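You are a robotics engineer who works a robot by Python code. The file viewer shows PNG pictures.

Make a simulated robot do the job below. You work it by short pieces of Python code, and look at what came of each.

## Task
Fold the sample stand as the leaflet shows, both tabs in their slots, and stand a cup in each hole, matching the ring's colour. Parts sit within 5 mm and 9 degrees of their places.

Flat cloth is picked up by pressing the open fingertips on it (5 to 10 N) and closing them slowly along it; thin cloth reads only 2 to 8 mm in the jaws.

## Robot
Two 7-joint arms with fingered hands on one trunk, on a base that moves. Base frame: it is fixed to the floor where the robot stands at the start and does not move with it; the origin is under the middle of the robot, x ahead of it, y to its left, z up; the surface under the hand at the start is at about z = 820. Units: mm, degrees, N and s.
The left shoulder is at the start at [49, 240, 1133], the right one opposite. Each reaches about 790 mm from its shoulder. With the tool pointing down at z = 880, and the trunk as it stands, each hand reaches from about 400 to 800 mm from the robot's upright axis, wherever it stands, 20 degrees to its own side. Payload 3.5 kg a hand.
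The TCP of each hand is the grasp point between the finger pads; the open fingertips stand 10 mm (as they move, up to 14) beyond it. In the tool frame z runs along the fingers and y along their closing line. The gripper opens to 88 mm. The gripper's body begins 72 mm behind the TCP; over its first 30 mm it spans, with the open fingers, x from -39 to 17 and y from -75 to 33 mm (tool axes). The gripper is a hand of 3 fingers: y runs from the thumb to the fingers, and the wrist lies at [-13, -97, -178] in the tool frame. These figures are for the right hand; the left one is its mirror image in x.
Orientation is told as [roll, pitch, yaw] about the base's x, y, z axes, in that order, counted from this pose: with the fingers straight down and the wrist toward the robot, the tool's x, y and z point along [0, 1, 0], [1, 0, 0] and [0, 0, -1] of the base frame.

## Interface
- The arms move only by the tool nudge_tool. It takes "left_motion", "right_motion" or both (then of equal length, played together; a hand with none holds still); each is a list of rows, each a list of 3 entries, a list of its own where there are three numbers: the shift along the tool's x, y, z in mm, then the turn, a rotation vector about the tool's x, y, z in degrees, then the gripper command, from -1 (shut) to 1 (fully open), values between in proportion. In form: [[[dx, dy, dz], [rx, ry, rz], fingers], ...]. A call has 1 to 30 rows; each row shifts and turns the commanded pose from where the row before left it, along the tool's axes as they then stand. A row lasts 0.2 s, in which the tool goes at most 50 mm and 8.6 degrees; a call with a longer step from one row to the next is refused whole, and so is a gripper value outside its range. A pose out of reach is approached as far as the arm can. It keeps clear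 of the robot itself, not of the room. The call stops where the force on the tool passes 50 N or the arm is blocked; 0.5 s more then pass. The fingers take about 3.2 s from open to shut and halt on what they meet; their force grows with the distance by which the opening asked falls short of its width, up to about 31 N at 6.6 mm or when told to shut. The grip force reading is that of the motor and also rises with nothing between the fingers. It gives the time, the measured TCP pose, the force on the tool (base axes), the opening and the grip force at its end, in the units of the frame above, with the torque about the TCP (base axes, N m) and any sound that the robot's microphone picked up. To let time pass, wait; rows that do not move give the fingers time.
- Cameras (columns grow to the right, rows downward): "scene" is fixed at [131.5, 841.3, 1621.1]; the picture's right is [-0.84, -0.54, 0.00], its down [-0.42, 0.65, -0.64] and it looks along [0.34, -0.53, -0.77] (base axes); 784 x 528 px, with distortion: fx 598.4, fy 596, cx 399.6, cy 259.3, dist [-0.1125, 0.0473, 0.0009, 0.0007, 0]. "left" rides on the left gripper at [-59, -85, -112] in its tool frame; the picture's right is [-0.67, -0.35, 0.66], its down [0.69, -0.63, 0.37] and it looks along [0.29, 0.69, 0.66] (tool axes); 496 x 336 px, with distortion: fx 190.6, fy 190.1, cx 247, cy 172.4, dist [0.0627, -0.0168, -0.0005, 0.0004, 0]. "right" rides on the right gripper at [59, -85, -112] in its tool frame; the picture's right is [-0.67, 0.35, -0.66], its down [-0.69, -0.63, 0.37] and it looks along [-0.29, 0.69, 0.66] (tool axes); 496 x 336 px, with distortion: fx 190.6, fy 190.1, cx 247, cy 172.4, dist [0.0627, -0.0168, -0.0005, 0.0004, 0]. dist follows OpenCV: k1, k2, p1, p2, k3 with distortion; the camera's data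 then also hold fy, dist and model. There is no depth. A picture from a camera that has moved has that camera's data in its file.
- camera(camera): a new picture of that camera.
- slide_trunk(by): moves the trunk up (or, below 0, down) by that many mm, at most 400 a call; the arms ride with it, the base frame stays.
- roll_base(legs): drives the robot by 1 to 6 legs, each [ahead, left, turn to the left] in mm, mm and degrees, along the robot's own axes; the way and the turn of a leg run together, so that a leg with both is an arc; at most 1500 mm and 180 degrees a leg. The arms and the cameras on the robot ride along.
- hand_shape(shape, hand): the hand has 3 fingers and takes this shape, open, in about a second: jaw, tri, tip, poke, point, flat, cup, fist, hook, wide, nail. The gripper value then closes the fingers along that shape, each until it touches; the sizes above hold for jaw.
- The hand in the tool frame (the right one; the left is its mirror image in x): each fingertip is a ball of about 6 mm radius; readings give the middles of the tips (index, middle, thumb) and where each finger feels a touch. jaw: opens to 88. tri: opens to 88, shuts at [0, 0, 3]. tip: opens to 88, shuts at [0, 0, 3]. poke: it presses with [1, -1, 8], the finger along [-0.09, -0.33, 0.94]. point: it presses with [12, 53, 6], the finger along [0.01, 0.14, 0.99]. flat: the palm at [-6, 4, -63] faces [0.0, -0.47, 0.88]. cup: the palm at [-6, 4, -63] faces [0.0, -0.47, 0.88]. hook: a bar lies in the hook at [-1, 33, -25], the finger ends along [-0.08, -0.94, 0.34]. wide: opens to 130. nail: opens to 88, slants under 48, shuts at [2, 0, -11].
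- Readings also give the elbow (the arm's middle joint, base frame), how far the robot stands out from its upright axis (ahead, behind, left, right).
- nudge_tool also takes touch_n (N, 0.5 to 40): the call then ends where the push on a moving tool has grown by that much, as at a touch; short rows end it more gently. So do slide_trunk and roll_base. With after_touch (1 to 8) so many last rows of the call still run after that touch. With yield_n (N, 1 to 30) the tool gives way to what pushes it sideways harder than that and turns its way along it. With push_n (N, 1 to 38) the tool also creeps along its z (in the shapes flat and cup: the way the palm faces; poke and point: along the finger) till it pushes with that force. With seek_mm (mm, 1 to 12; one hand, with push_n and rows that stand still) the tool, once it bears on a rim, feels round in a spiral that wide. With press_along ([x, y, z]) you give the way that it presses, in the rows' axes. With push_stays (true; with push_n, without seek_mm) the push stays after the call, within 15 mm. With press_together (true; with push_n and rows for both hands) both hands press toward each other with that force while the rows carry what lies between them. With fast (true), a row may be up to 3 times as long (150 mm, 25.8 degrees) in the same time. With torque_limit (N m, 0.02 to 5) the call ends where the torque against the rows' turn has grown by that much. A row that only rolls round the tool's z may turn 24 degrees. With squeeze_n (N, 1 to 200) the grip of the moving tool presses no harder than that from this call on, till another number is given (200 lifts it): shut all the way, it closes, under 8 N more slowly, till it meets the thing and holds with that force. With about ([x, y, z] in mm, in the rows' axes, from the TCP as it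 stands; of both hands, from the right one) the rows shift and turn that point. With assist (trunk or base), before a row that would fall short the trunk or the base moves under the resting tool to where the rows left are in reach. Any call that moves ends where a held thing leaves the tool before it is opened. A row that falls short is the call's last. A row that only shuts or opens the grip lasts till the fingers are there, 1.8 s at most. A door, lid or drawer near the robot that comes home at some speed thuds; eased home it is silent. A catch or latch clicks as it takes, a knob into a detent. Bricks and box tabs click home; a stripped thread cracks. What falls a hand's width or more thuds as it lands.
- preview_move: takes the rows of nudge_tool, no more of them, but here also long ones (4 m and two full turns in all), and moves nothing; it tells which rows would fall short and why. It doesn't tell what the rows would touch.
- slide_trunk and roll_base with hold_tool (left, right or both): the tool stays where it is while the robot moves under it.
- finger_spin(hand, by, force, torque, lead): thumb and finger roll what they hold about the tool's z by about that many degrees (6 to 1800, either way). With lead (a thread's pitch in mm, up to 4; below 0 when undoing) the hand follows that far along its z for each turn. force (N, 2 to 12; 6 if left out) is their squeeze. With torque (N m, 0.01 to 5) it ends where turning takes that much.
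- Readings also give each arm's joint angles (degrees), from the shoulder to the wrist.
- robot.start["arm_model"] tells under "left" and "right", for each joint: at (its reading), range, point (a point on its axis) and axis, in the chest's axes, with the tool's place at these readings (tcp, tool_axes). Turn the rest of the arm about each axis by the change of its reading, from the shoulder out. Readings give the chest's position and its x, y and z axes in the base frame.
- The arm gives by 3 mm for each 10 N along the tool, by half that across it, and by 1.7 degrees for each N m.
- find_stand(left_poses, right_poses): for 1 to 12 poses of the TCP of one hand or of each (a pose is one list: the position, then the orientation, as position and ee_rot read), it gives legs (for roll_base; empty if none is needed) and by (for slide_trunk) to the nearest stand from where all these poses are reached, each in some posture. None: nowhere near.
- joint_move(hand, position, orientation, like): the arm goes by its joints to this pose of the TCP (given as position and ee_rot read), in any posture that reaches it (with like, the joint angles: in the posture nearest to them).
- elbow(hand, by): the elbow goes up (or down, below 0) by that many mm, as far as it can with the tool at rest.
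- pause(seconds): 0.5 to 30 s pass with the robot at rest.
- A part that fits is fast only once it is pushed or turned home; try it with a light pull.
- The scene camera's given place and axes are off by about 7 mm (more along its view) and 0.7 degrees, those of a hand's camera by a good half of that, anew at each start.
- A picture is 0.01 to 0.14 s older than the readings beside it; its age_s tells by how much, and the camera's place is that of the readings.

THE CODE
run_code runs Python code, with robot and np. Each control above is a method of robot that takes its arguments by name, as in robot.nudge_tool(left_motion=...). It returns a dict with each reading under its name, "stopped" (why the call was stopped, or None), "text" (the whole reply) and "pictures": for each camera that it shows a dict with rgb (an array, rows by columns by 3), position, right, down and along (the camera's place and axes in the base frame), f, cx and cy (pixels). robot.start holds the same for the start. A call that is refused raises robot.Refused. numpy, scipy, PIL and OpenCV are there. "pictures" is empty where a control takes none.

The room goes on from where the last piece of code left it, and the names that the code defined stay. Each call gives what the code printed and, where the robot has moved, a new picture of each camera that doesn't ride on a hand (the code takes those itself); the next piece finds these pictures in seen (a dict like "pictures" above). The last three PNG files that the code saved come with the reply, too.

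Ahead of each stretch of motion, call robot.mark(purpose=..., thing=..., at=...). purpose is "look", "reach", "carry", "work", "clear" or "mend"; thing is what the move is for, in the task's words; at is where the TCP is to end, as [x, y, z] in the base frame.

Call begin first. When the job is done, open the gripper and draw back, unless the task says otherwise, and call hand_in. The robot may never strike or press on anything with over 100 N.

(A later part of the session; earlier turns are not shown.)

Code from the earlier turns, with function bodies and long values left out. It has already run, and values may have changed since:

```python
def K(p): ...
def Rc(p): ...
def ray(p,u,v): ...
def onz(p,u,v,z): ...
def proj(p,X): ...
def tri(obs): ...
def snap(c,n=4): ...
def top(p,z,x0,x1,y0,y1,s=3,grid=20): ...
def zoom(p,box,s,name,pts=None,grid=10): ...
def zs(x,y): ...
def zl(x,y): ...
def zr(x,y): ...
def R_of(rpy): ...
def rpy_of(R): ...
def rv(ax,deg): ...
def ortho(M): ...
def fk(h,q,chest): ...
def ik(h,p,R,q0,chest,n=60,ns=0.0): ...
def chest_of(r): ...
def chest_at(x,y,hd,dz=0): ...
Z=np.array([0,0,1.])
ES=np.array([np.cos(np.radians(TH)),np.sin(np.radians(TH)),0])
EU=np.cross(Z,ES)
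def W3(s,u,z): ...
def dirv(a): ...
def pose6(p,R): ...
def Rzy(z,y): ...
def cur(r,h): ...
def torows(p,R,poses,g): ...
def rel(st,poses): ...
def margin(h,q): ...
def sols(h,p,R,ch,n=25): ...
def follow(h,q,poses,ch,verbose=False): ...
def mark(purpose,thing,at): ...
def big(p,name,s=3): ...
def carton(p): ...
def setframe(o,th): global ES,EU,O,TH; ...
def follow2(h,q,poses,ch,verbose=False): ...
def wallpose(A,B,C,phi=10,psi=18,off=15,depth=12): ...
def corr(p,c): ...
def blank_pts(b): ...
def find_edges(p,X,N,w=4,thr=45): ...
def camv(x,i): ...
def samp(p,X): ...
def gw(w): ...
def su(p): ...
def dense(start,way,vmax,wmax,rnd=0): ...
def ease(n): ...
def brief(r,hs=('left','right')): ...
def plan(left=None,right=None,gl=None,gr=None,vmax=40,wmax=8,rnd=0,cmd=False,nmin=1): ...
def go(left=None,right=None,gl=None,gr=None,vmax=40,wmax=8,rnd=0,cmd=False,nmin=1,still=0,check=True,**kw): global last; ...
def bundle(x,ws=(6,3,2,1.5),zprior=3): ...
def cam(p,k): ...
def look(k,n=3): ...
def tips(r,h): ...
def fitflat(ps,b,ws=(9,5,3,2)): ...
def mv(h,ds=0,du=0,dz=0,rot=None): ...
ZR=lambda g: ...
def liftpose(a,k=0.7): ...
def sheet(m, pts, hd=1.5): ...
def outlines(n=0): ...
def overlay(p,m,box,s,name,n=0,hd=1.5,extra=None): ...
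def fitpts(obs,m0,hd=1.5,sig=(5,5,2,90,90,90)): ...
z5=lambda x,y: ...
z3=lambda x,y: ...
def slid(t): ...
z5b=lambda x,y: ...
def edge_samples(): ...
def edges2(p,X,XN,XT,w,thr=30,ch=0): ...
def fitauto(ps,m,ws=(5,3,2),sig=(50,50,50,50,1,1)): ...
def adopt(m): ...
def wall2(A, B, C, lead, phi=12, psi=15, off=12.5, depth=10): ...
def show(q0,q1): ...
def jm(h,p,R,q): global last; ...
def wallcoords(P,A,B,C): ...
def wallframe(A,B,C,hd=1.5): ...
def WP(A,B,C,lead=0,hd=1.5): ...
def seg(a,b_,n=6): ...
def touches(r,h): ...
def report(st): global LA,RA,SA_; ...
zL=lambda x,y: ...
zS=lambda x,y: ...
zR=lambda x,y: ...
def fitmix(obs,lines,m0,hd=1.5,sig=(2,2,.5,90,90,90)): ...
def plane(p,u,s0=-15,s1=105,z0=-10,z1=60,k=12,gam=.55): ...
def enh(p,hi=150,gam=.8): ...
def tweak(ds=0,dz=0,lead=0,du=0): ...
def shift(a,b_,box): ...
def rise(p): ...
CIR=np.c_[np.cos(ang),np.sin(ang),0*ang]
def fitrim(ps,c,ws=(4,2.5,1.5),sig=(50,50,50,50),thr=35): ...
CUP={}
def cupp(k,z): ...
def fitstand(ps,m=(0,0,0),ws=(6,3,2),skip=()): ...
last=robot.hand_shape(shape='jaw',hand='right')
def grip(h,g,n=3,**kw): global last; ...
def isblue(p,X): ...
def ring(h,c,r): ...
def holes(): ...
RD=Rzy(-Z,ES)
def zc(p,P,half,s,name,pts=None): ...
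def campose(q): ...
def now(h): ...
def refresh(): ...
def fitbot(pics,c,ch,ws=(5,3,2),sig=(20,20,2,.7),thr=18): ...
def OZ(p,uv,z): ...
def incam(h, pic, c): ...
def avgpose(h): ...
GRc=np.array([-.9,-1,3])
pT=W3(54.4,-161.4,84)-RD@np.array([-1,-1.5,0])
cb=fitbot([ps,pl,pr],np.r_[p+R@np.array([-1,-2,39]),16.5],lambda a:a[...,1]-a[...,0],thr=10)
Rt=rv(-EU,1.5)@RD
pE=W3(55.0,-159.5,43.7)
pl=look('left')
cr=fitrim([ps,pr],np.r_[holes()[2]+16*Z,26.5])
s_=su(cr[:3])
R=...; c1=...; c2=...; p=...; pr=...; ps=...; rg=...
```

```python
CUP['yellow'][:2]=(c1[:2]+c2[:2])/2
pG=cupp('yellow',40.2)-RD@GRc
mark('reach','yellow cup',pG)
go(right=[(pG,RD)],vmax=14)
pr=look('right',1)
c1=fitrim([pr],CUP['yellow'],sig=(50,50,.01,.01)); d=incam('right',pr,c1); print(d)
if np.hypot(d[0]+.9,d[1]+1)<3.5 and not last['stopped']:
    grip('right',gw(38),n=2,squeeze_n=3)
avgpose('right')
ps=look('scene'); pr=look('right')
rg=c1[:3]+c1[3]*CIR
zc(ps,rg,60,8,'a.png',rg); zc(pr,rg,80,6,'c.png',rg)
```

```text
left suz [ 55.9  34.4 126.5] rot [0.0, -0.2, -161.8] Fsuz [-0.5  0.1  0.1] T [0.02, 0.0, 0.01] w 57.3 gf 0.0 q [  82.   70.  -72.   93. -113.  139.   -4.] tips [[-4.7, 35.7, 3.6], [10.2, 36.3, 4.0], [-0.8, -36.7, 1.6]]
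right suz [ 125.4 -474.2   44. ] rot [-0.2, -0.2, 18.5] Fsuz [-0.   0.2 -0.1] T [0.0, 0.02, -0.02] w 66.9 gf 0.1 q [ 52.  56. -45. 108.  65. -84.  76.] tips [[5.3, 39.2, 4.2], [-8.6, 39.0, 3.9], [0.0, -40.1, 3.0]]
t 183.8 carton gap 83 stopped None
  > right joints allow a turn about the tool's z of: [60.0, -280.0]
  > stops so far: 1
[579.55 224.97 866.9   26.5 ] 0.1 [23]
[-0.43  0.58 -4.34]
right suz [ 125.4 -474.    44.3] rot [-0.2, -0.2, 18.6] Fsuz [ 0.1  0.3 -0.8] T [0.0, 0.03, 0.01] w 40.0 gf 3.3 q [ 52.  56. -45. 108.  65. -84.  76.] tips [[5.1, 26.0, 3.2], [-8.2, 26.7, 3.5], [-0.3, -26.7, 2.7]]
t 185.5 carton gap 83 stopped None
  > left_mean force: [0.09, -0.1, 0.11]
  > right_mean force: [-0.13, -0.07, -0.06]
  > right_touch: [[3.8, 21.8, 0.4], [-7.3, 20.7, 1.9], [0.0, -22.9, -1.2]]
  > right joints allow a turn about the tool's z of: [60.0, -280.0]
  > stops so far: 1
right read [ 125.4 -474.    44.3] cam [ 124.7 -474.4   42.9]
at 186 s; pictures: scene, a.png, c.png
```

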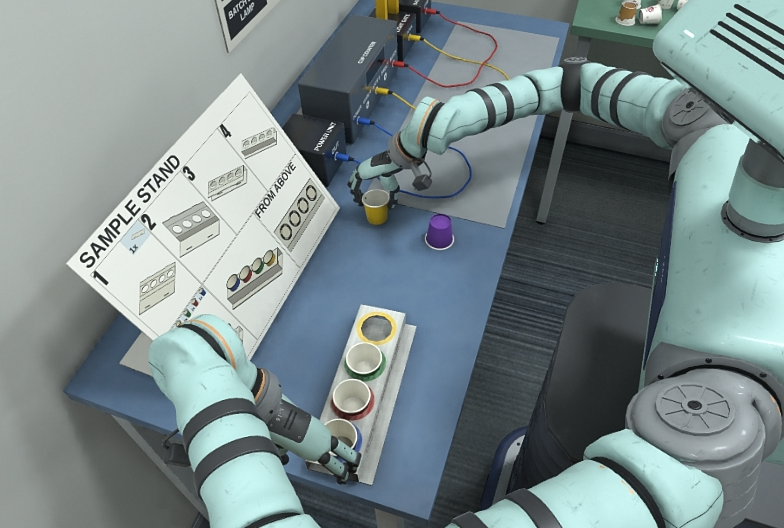

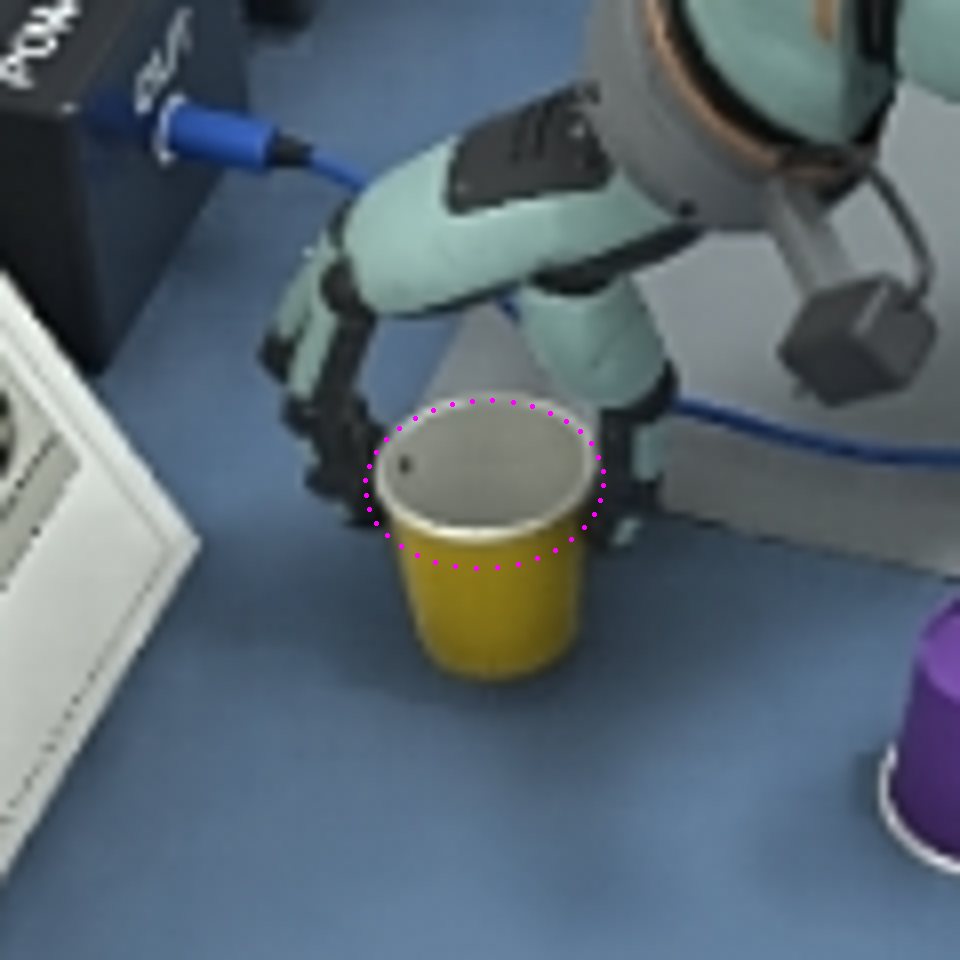

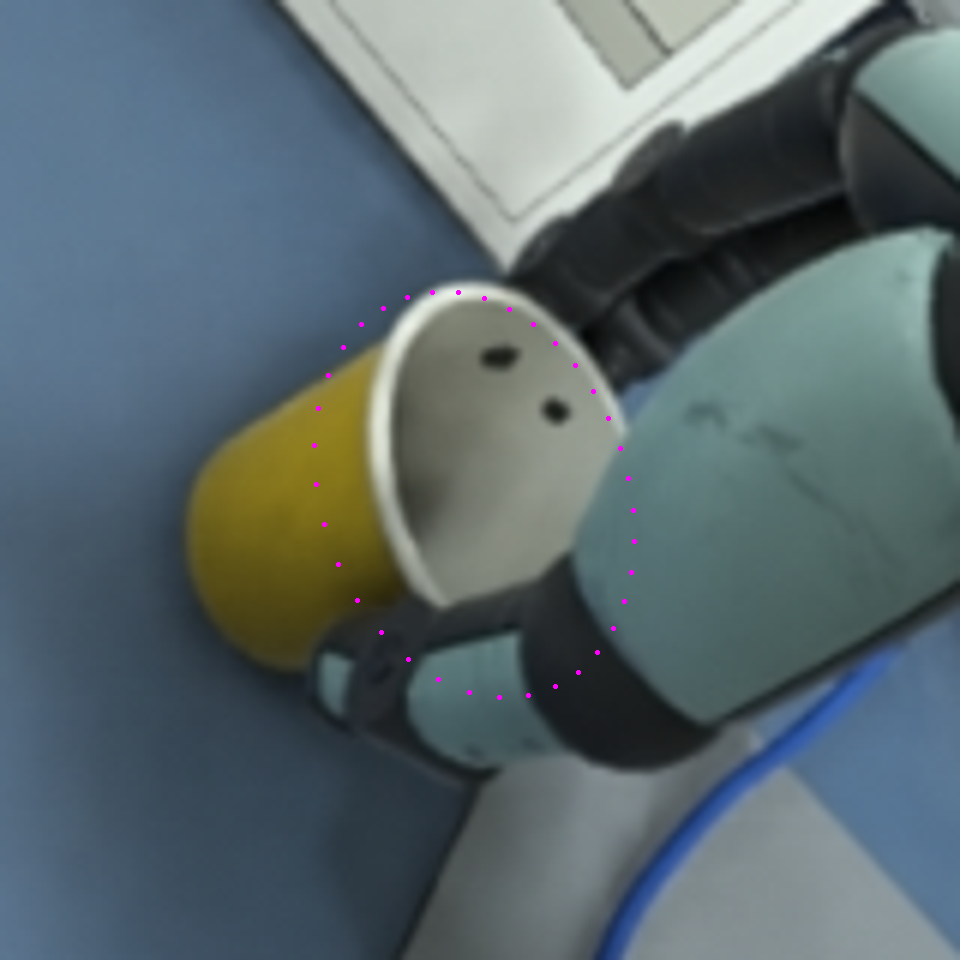

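```python
p,R=cur(last,'right')
pT=W3(54.4,-224.0,85)-RD@np.array([-1,-1,0])
mark('carry','yellow cup',pT-41*Z)
go(right=[(p+60*Z,RD),(pT+20*Z,RD),(pT,RD)],vmax=30,rnd=18,still=1)
avgpose('right'); print('target',su(pT))
ps=look('scene'); pl=look('left'); pr=look('right')
p,R=cur(last,'right')
cb=fitbot([ps,pl,pr],np.r_[p+R@np.array([1,-2,38]),17],lambda a:a[...,0]-a[...,2],thr=10)
print('in tool',R.T@(cb[:3]-p))
m=fitstand([ps,pl],(0,0,0),skip=(0,1,2)); m=fitstand([pr],(0,0,0),skip=(0,1,2))
cr=fitrim([ps,pl,pr],np.r_[p+R@np.array([-1,-1.5,-8]),24.5]); print('rim',su(cr[:3]))
rg=np.r_[cb[:3]+cb[3]*CIR,cr[:3]+cr[3]*CIR,holes()[3]+23.2*CIR]
zc(ps,rg,60,8,'a.png',rg); zc(pl,rg,60,8,'b.png',rg); zc(pr,rg,80,6,'c.png',rg)
```

```text
left suz [ 55.1  34.6 127.6] rot [0.1, -0.2, -161.8] Fsuz [-0.1  0.3 -0.2] T [-0.01, 0.0, -0.01] w 57.3 gf 0.0 q [  82.   70.  -72.   93. -113.  139.   -3.] tips [[-4.7, 35.7, 3.6], [10.2, 36.3, 4.0], [-0.8, -36.7, 1.6]]
right suz [  55.8 -221.1   83.3] rot [-0.1, 0.2, 18.2] Fsuz [ 0.3  0.5 -0.5] T [-0.02, -0.02, 0.02] w 37.7 gf 0.6 q [  75.   24.  -64.  111.   77. -122.  126.] tips [[5.3, 24.9, 4.2], [-9.6, 25.2, 4.2], [-0.3, -26.7, 2.7]]
t 188.6 carton gap 83 stopped None
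  > right_touch: [[4.7, 19.8, 0.8], [-7.8, 19.7, 2.1], [0.0, -21.9, 0.2]]
  > right joints allow a turn about the tool's z of: [30.0, -170.0]
  > stops so far: 1
right read [  55.8 -221.1   83.3] cam [  55.9 -221.4   82.6]
target [  55.4 -223.    85. ]
bottom [  53.5 -217.4   49.9] 18.1 0.19 [13, 5, 12]
in tool [ 3.9  -2.28 33.  ]
stand [ 0.7  -0.18 -0.17] 0.3 [53, 33]
stand [ 0.21 -0.04 -0.16] 0.44 [39]
[434.81 444.06 913.44  23.29] 0.33 [29, 5, 18]
rim [  57.06 -221.54   93.44]
at 189 s; pictures: scene, a.png, b.png, c.png
```

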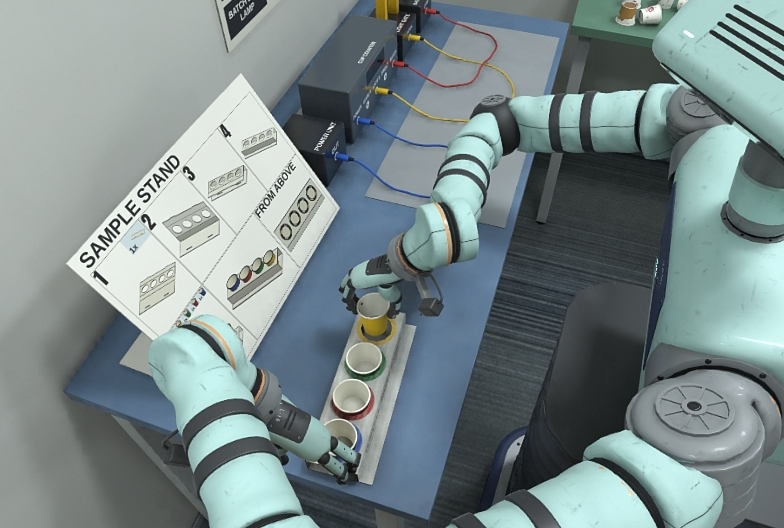

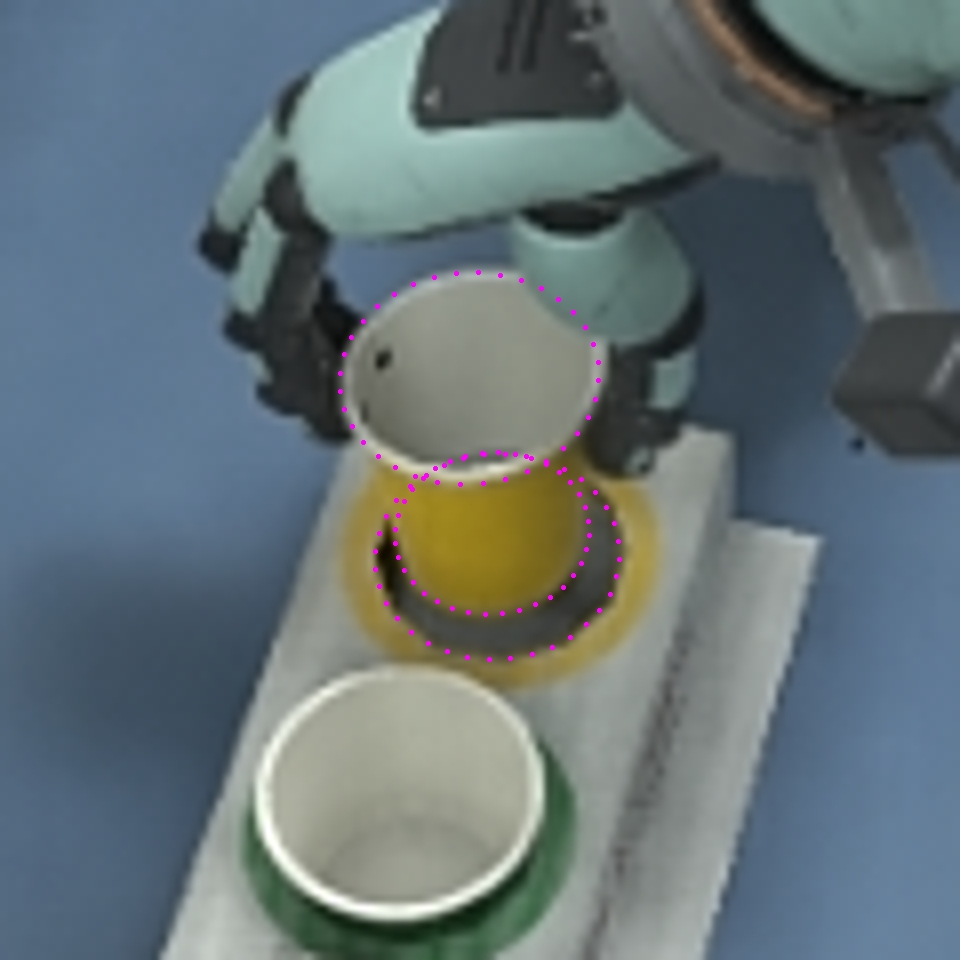

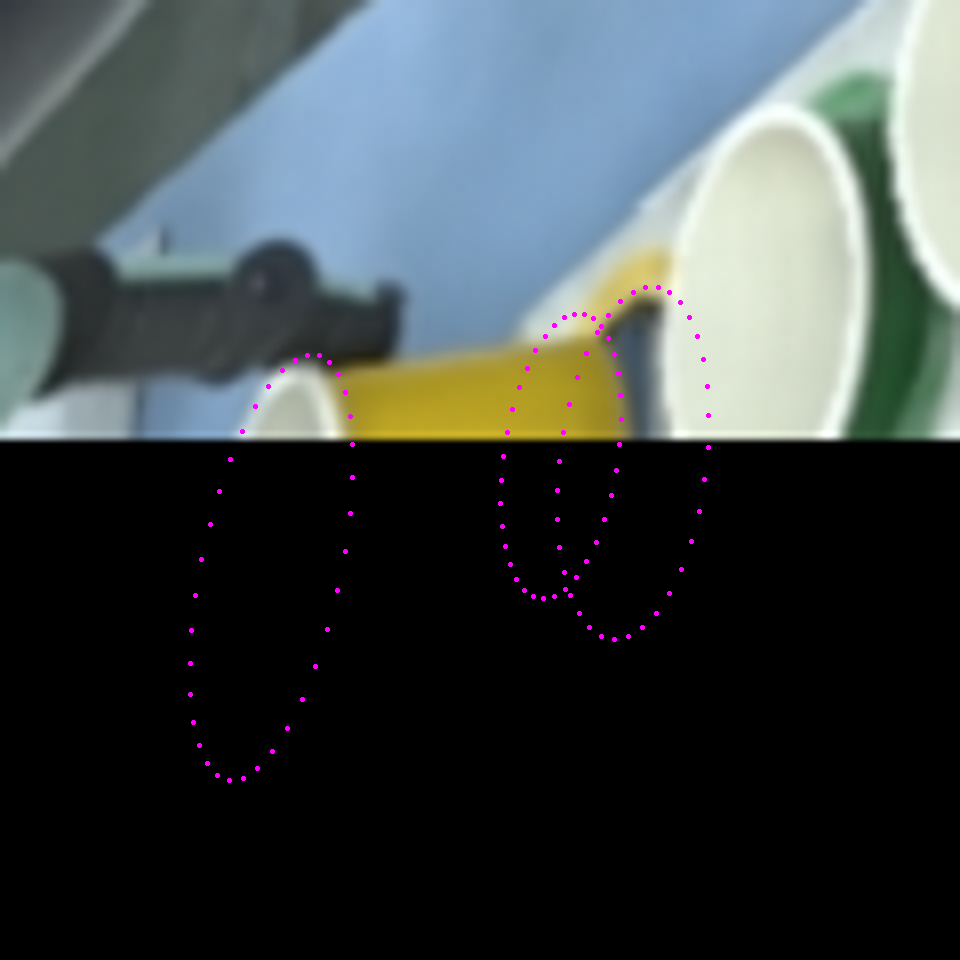

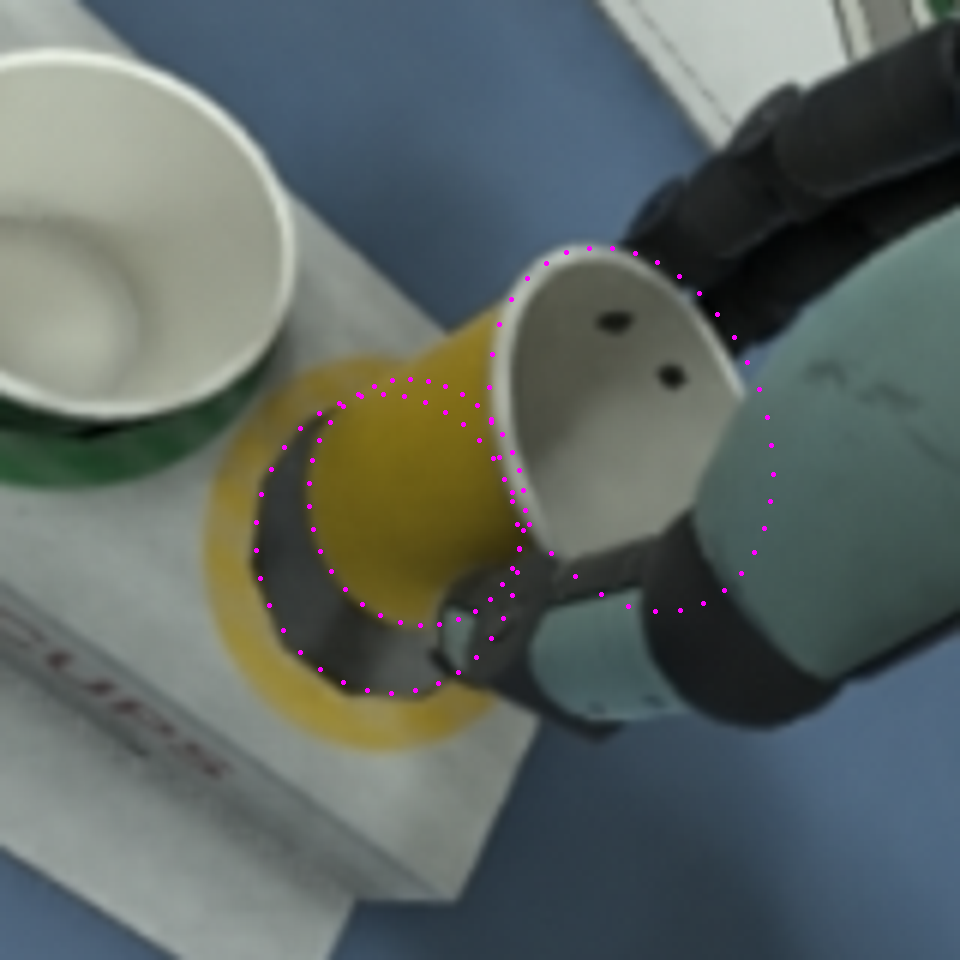

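```python
Rt=rv(-ES,3.5)@rv(-EU,2.5)@RD
pE=W3(54.7,-222.3,43.9)
mark('carry','yellow cup',pE)
go(right=[(W3(54.7,-222.3,73),Rt),(pE,Rt)],vmax=10,wmax=4,rnd=3,still=2)
avgpose('right')
ps=look('scene'); pl=look('left'); pr=look('right')
m=fitstand([ps,pl],(0,0,0),skip=(0,1,2,3))
rg=np.r_[holes()[3]+16*Z+25*CIR,holes()[3]+23.2*CIR]
zc(ps,rg,60,8,'a.png',rg); zc(pr,rg,80,6,'c.png',rg)
```

```text
left suz [ 55.   34.8 127.5] rot [0.1, -0.2, -161.8] Fsuz [-0.1  0.4 -0.1] T [0.03, -0.02, -0.01] w 57.3 gf 0.1 q [  82.   70.  -72.   93. -113.  139.   -3.] tips [[-4.7, 35.7, 3.6], [10.2, 36.3, 4.0], [-0.8, -36.7, 1.6]]
right suz [  54.9 -223.2   46.2] rot [-3.2, -2.5, 18.8] Fsuz [0.5 0.2 0.3] T [-0.01, 0.03, -0.02] w 37.7 gf 0.4 q [  72.   23.  -70.  109.   68. -121.  125.] tips [[5.3, 24.9, 4.2], [-9.6, 25.2, 4.2], [-0.3, -26.7, 2.7]]
t 190.3 carton gap 83 stopped None
  > left_mean force: [-0.09, -0.07, 0.1]
  > right_mean force: [-0.55, -0.24, -0.04]
  > right_touch: [[4.0, 20.4, 1.5], [-8.4, 19.3, 3.8], [0.1, -21.9, -0.3]]
  > right joints allow a turn about the tool's z of: [30.0, -320.0]
  > stops so far: 1
right read [  54.9 -223.2   46.2] cam [  55.2 -223.2   45.5]
stand [ 0.62 -0.57 -0.07] 0.3 [34, 29]
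at 190 s; pictures: scene, a.png, c.png
```

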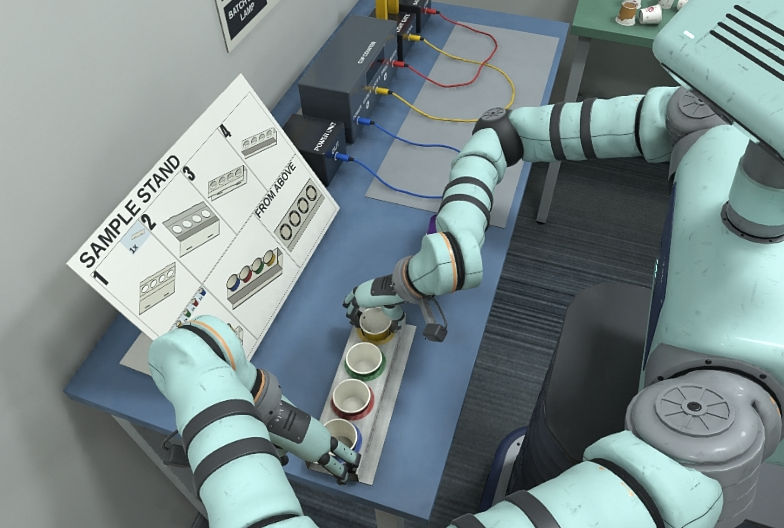

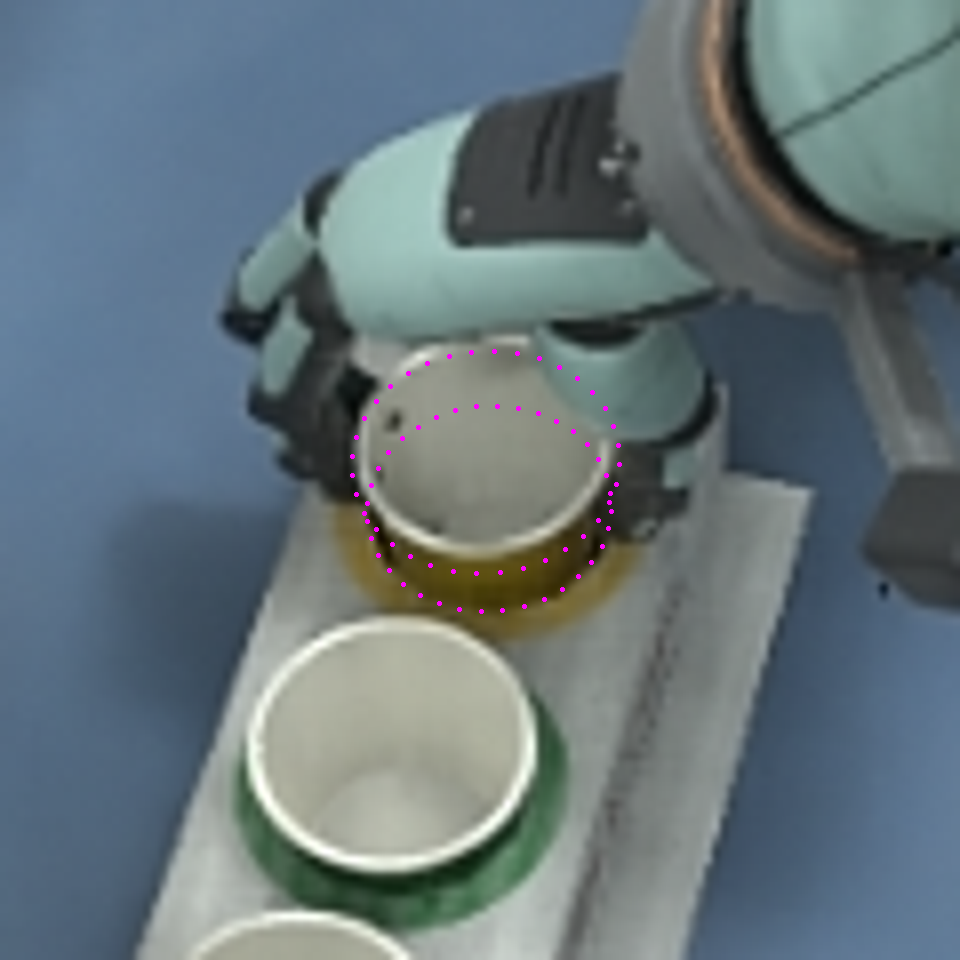

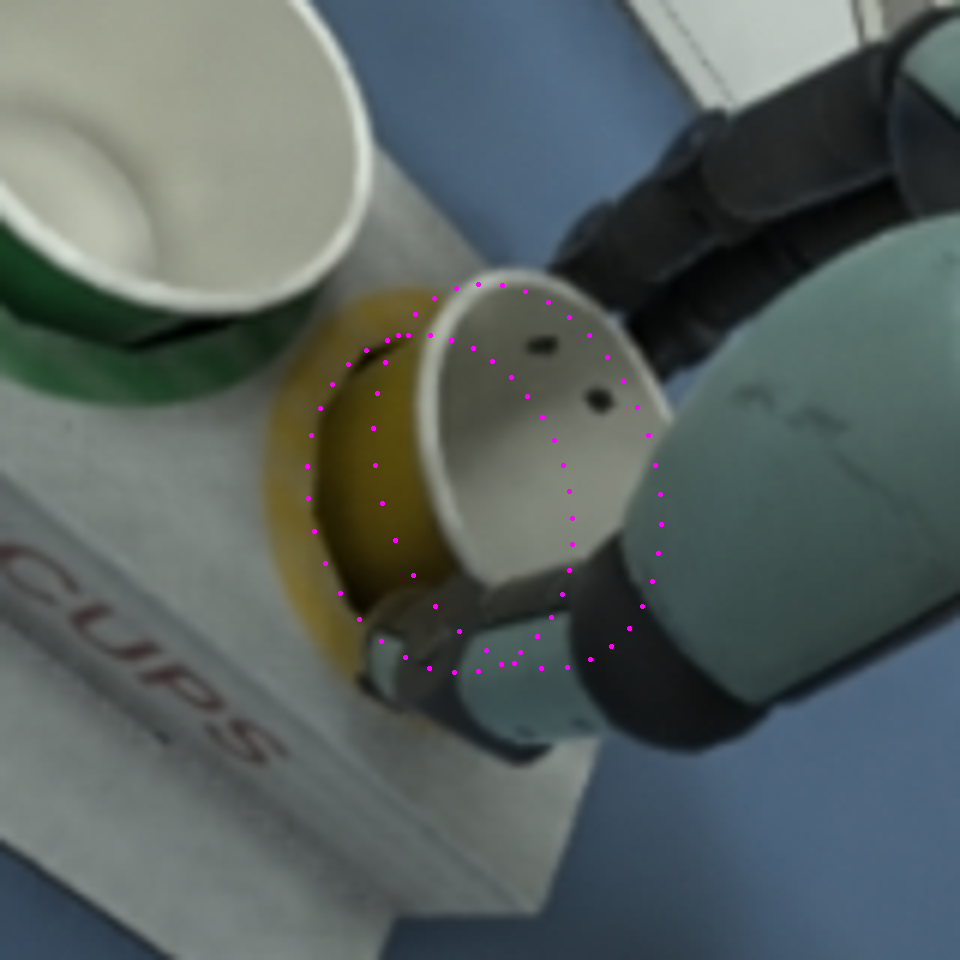

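```python
p,R=cur(last,'right')
pF=W3(30,-290,185)
mark('clear','yellow cup',pF)
grip('right',gw(66),n=1)
ps=look('scene'); pr=look('right',4)
cr=fitrim([ps,pr],np.r_[holes()[3]+16*Z,26.5]); s_=su(cr[:3]); print('rim',s_)
big(pr,'b.png')
q=dict(pr); q['rgb']=np.clip(pr['rgb'].astype(float)*1.6,0,255).astype(np.uint8)
zoom(q,(0,0,260,336),4,'c.png',grid=0)
rg=np.r_[holes()[3]+16*Z+26.5*CIR]; zc(ps,rg,60,8,'a.png',rg)
```

```text
right suz [  55.  -223.2   46.3] rot [-3.2, -2.5, 18.8] Fsuz [-0.2  0.1  0.5] T [0.0, 0.02, -0.02] w 69.2 gf 0.0 q [  72.   23.  -70.  109.   68. -121.  125.] tips [[4.8, 39.3, 3.9], [-8.6, 38.6, 4.5], [-1.0, -38.9, 3.0]]
t 191.7 carton gap 83 stopped None
  > left_mean force: [0.19, 0.14, 0.02]
  > right_mean force: [-0.06, 0.09, 0.06]
  > right joints allow a turn about the tool's z of: [30.0, -320.0]
  > stops so far: 1
[433.52 442.62 870.92  26.22] 0.2 [27, 23]
rim [  55.38 -222.5    50.92]
at 192 s; pictures: scene, b.png, c.png, a.png
```

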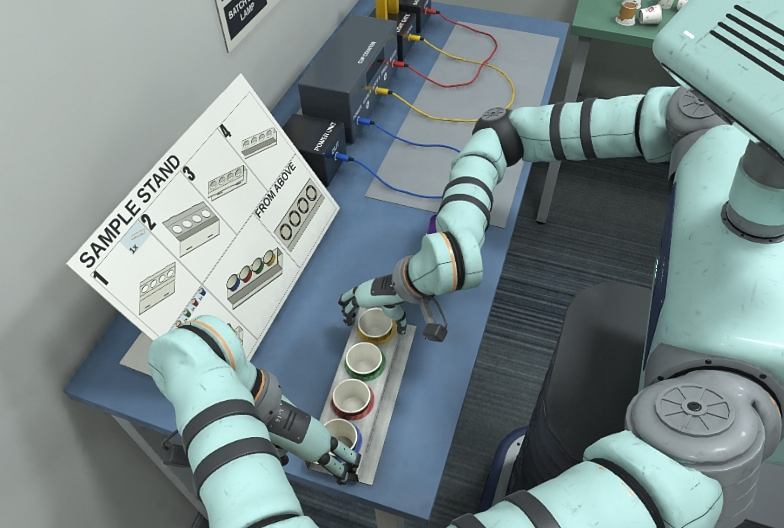

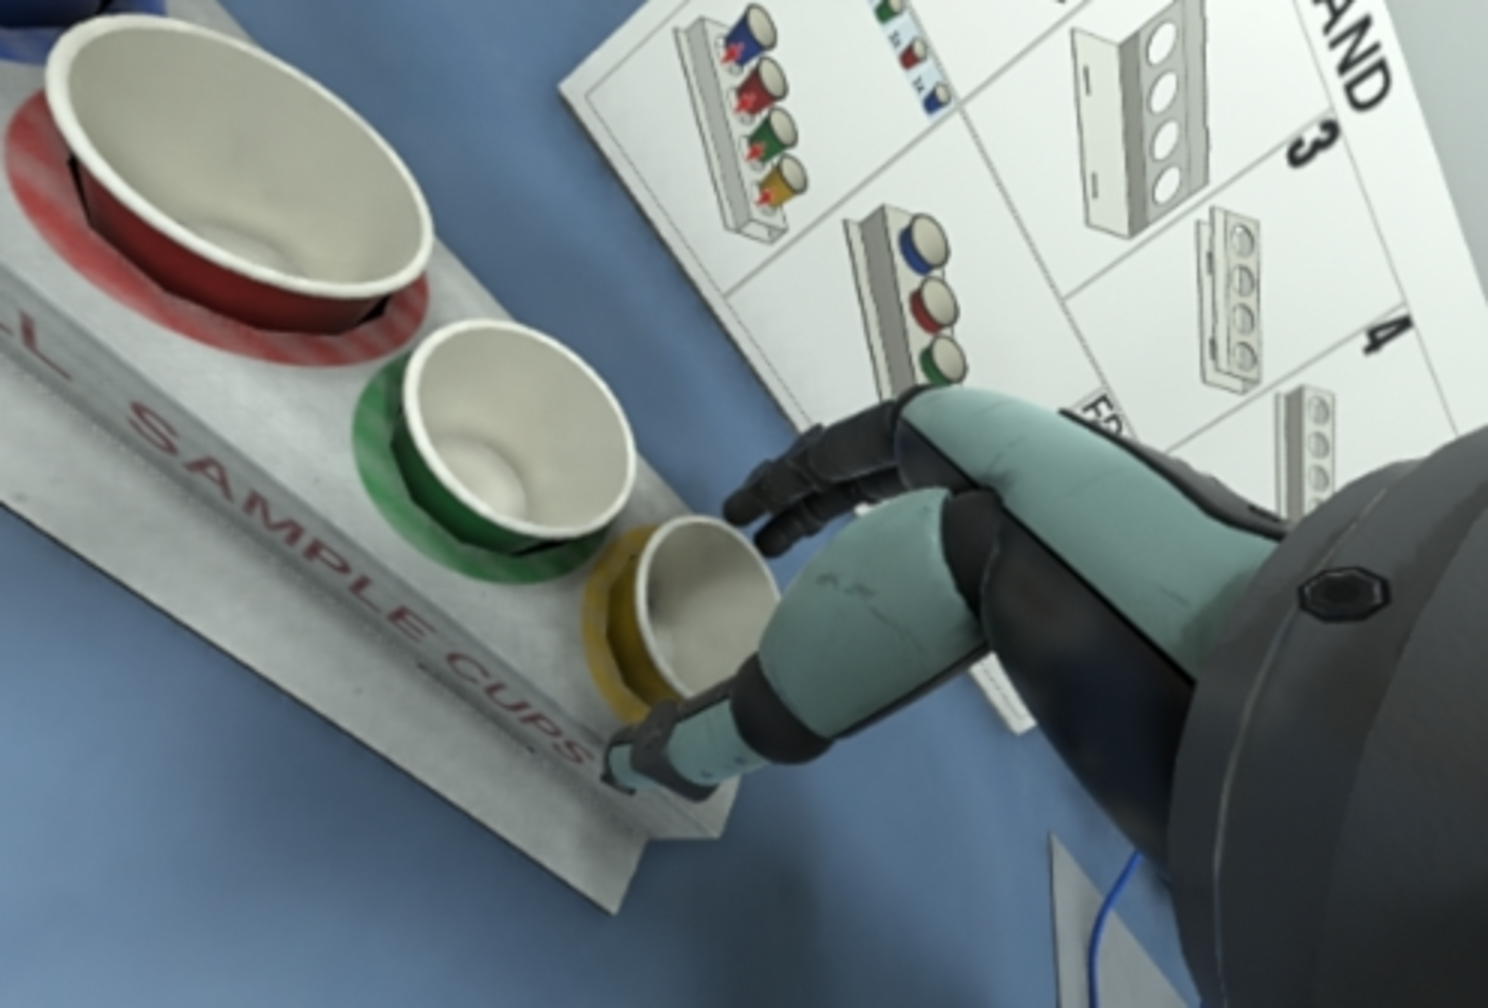

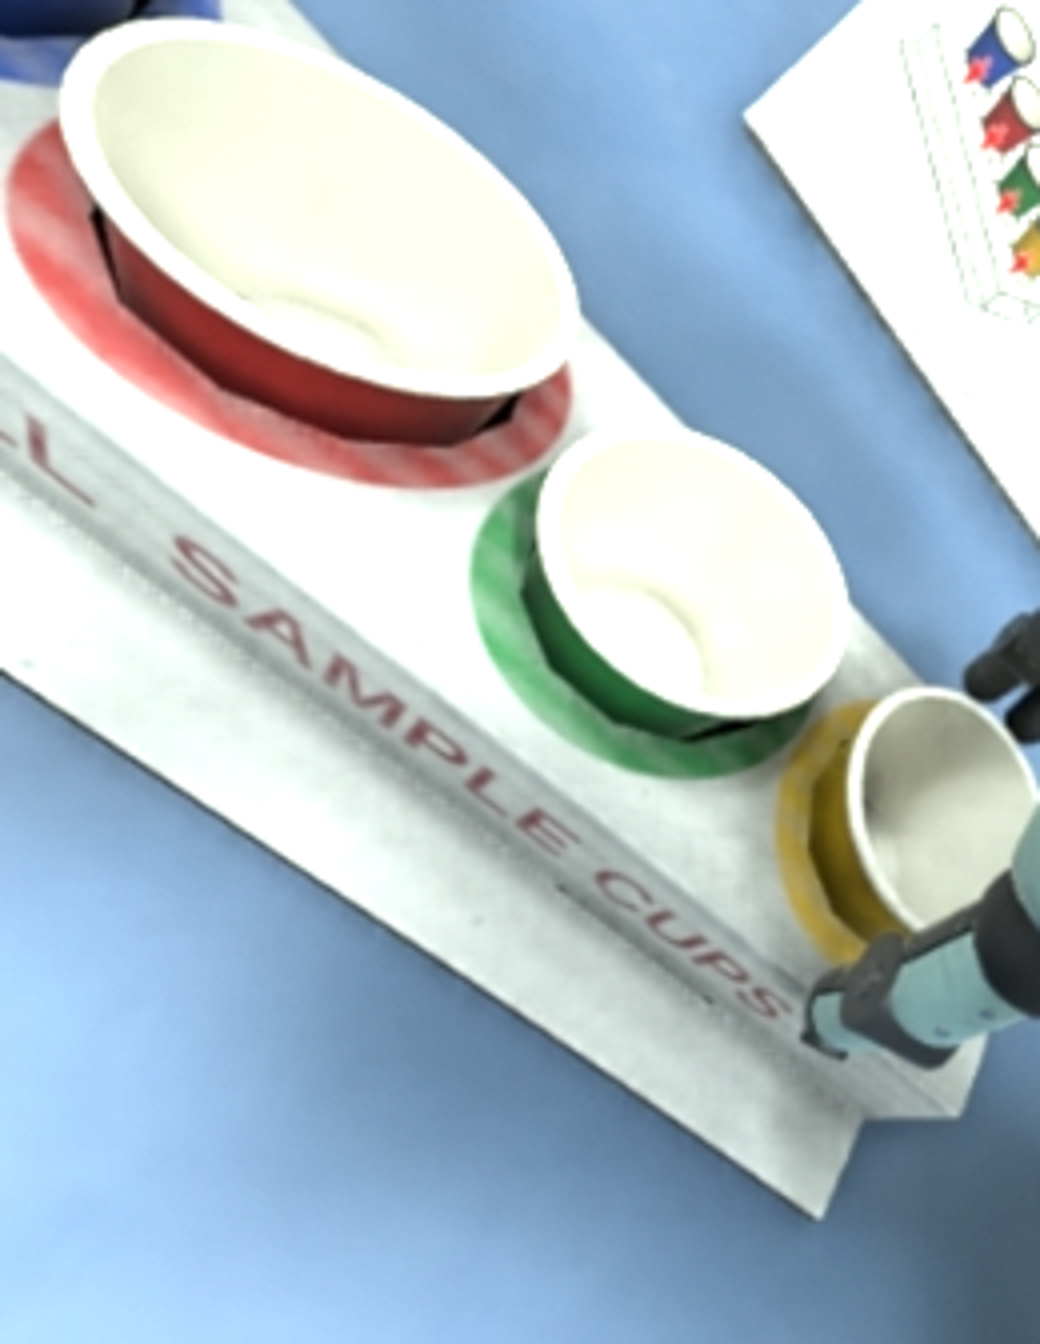

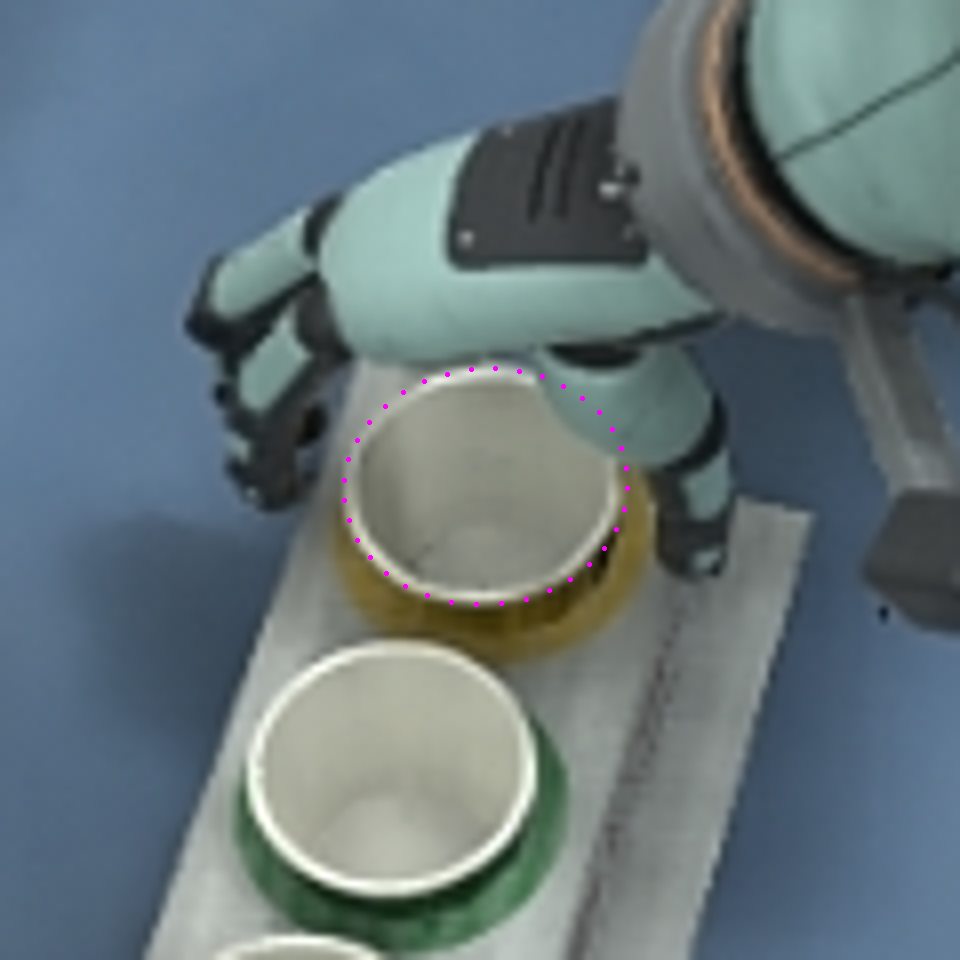

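```python
p,R=cur(last,'right'); pl_,Rl=cur(last,'left')
pF=W3(45,-223,185)
mark('clear','sample stand',pF)
go(right=[(p+50*Z,R),(pF,RD)],left=[(pl_+55*Z+10*EU,Rl)],gl=1,gr=1,vmax=28,rnd=20,still=1)
ps=look('scene',5); pl=look('left',5); pr=look('right',5)
m=fitstand([ps,pl,pr],(0,0,0),skip=(0,1,2,3))
RG=[]
for i,k in enumerate(('blue','red','green','yellow')):
    c=fitrim([ps,pl,pr],np.r_[holes()[i]+16*Z,26.5],ws=(2.5,1.5)); print(k,(su(c[:3])-np.array([54.8,-37-62*i,49.5])).round(1)); RG.append(c[:3]+c[3]*CIR)
zoom(ps,(285,290,445,500),5,'a.png',grid=0); big(pl,'b.png'); big(pr,'c.png')
```

```text
left suz [ 52.9  43.7 182.4] rot [0.1, -0.2, -161.8] Fsuz [-0.   0.2 -0.7] T [0.02, 0.01, 0.0] w 81.5 gf 0.1 q [  90.   74.  -76.   94. -113.  147.   -9.] tips [[-5.8, 49.0, 2.6], [9.1, 49.7, 3.1], [0.3, -50.5, 1.1]]
right suz [  46.  -221.2  184.7] rot [-0.3, -0.3, 18.4] Fsuz [ 0.2 -0.1  0.2] T [-0.04, -0.04, 0.0] w 82.3 gf 0.0 q [  88.   28.  -59.  114.  100. -134.  136.] tips [[4.5, 48.2, 2.5], [-9.0, 49.7, 3.9], [-0.1, -50.0, 0.8]]
t 194.3 carton gap 80 stopped None
  > left joints allow a turn about the tool's z of: [210.0, -140.0]
  > right joints allow a turn about the tool's z of: [60.0, -150.0]
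  > stops so far: 1
stand [-0.2  -0.81  0.04] 0.3 [47, 32, 38]
[375.16 618.96 869.16  26.12] 0.19 [19, 18, 17]
blue [ 0.9  0.3 -0.3]
[394.11 559.51 869.47  26.16] 0.19 [36, 28, 35]
red [ 0.1 -0.1 -0. ]
[413.58 501.14 869.58  26.18] 0.12 [34, 19, 35]
green [0.1 0.3 0.1]
[433.17 442.48 870.78  26.2 ] 0.15 [35, 11, 33]
yellow [0.2 0.5 1.3]
at 197 s; pictures: scene, a.png, b.png, c.png
```

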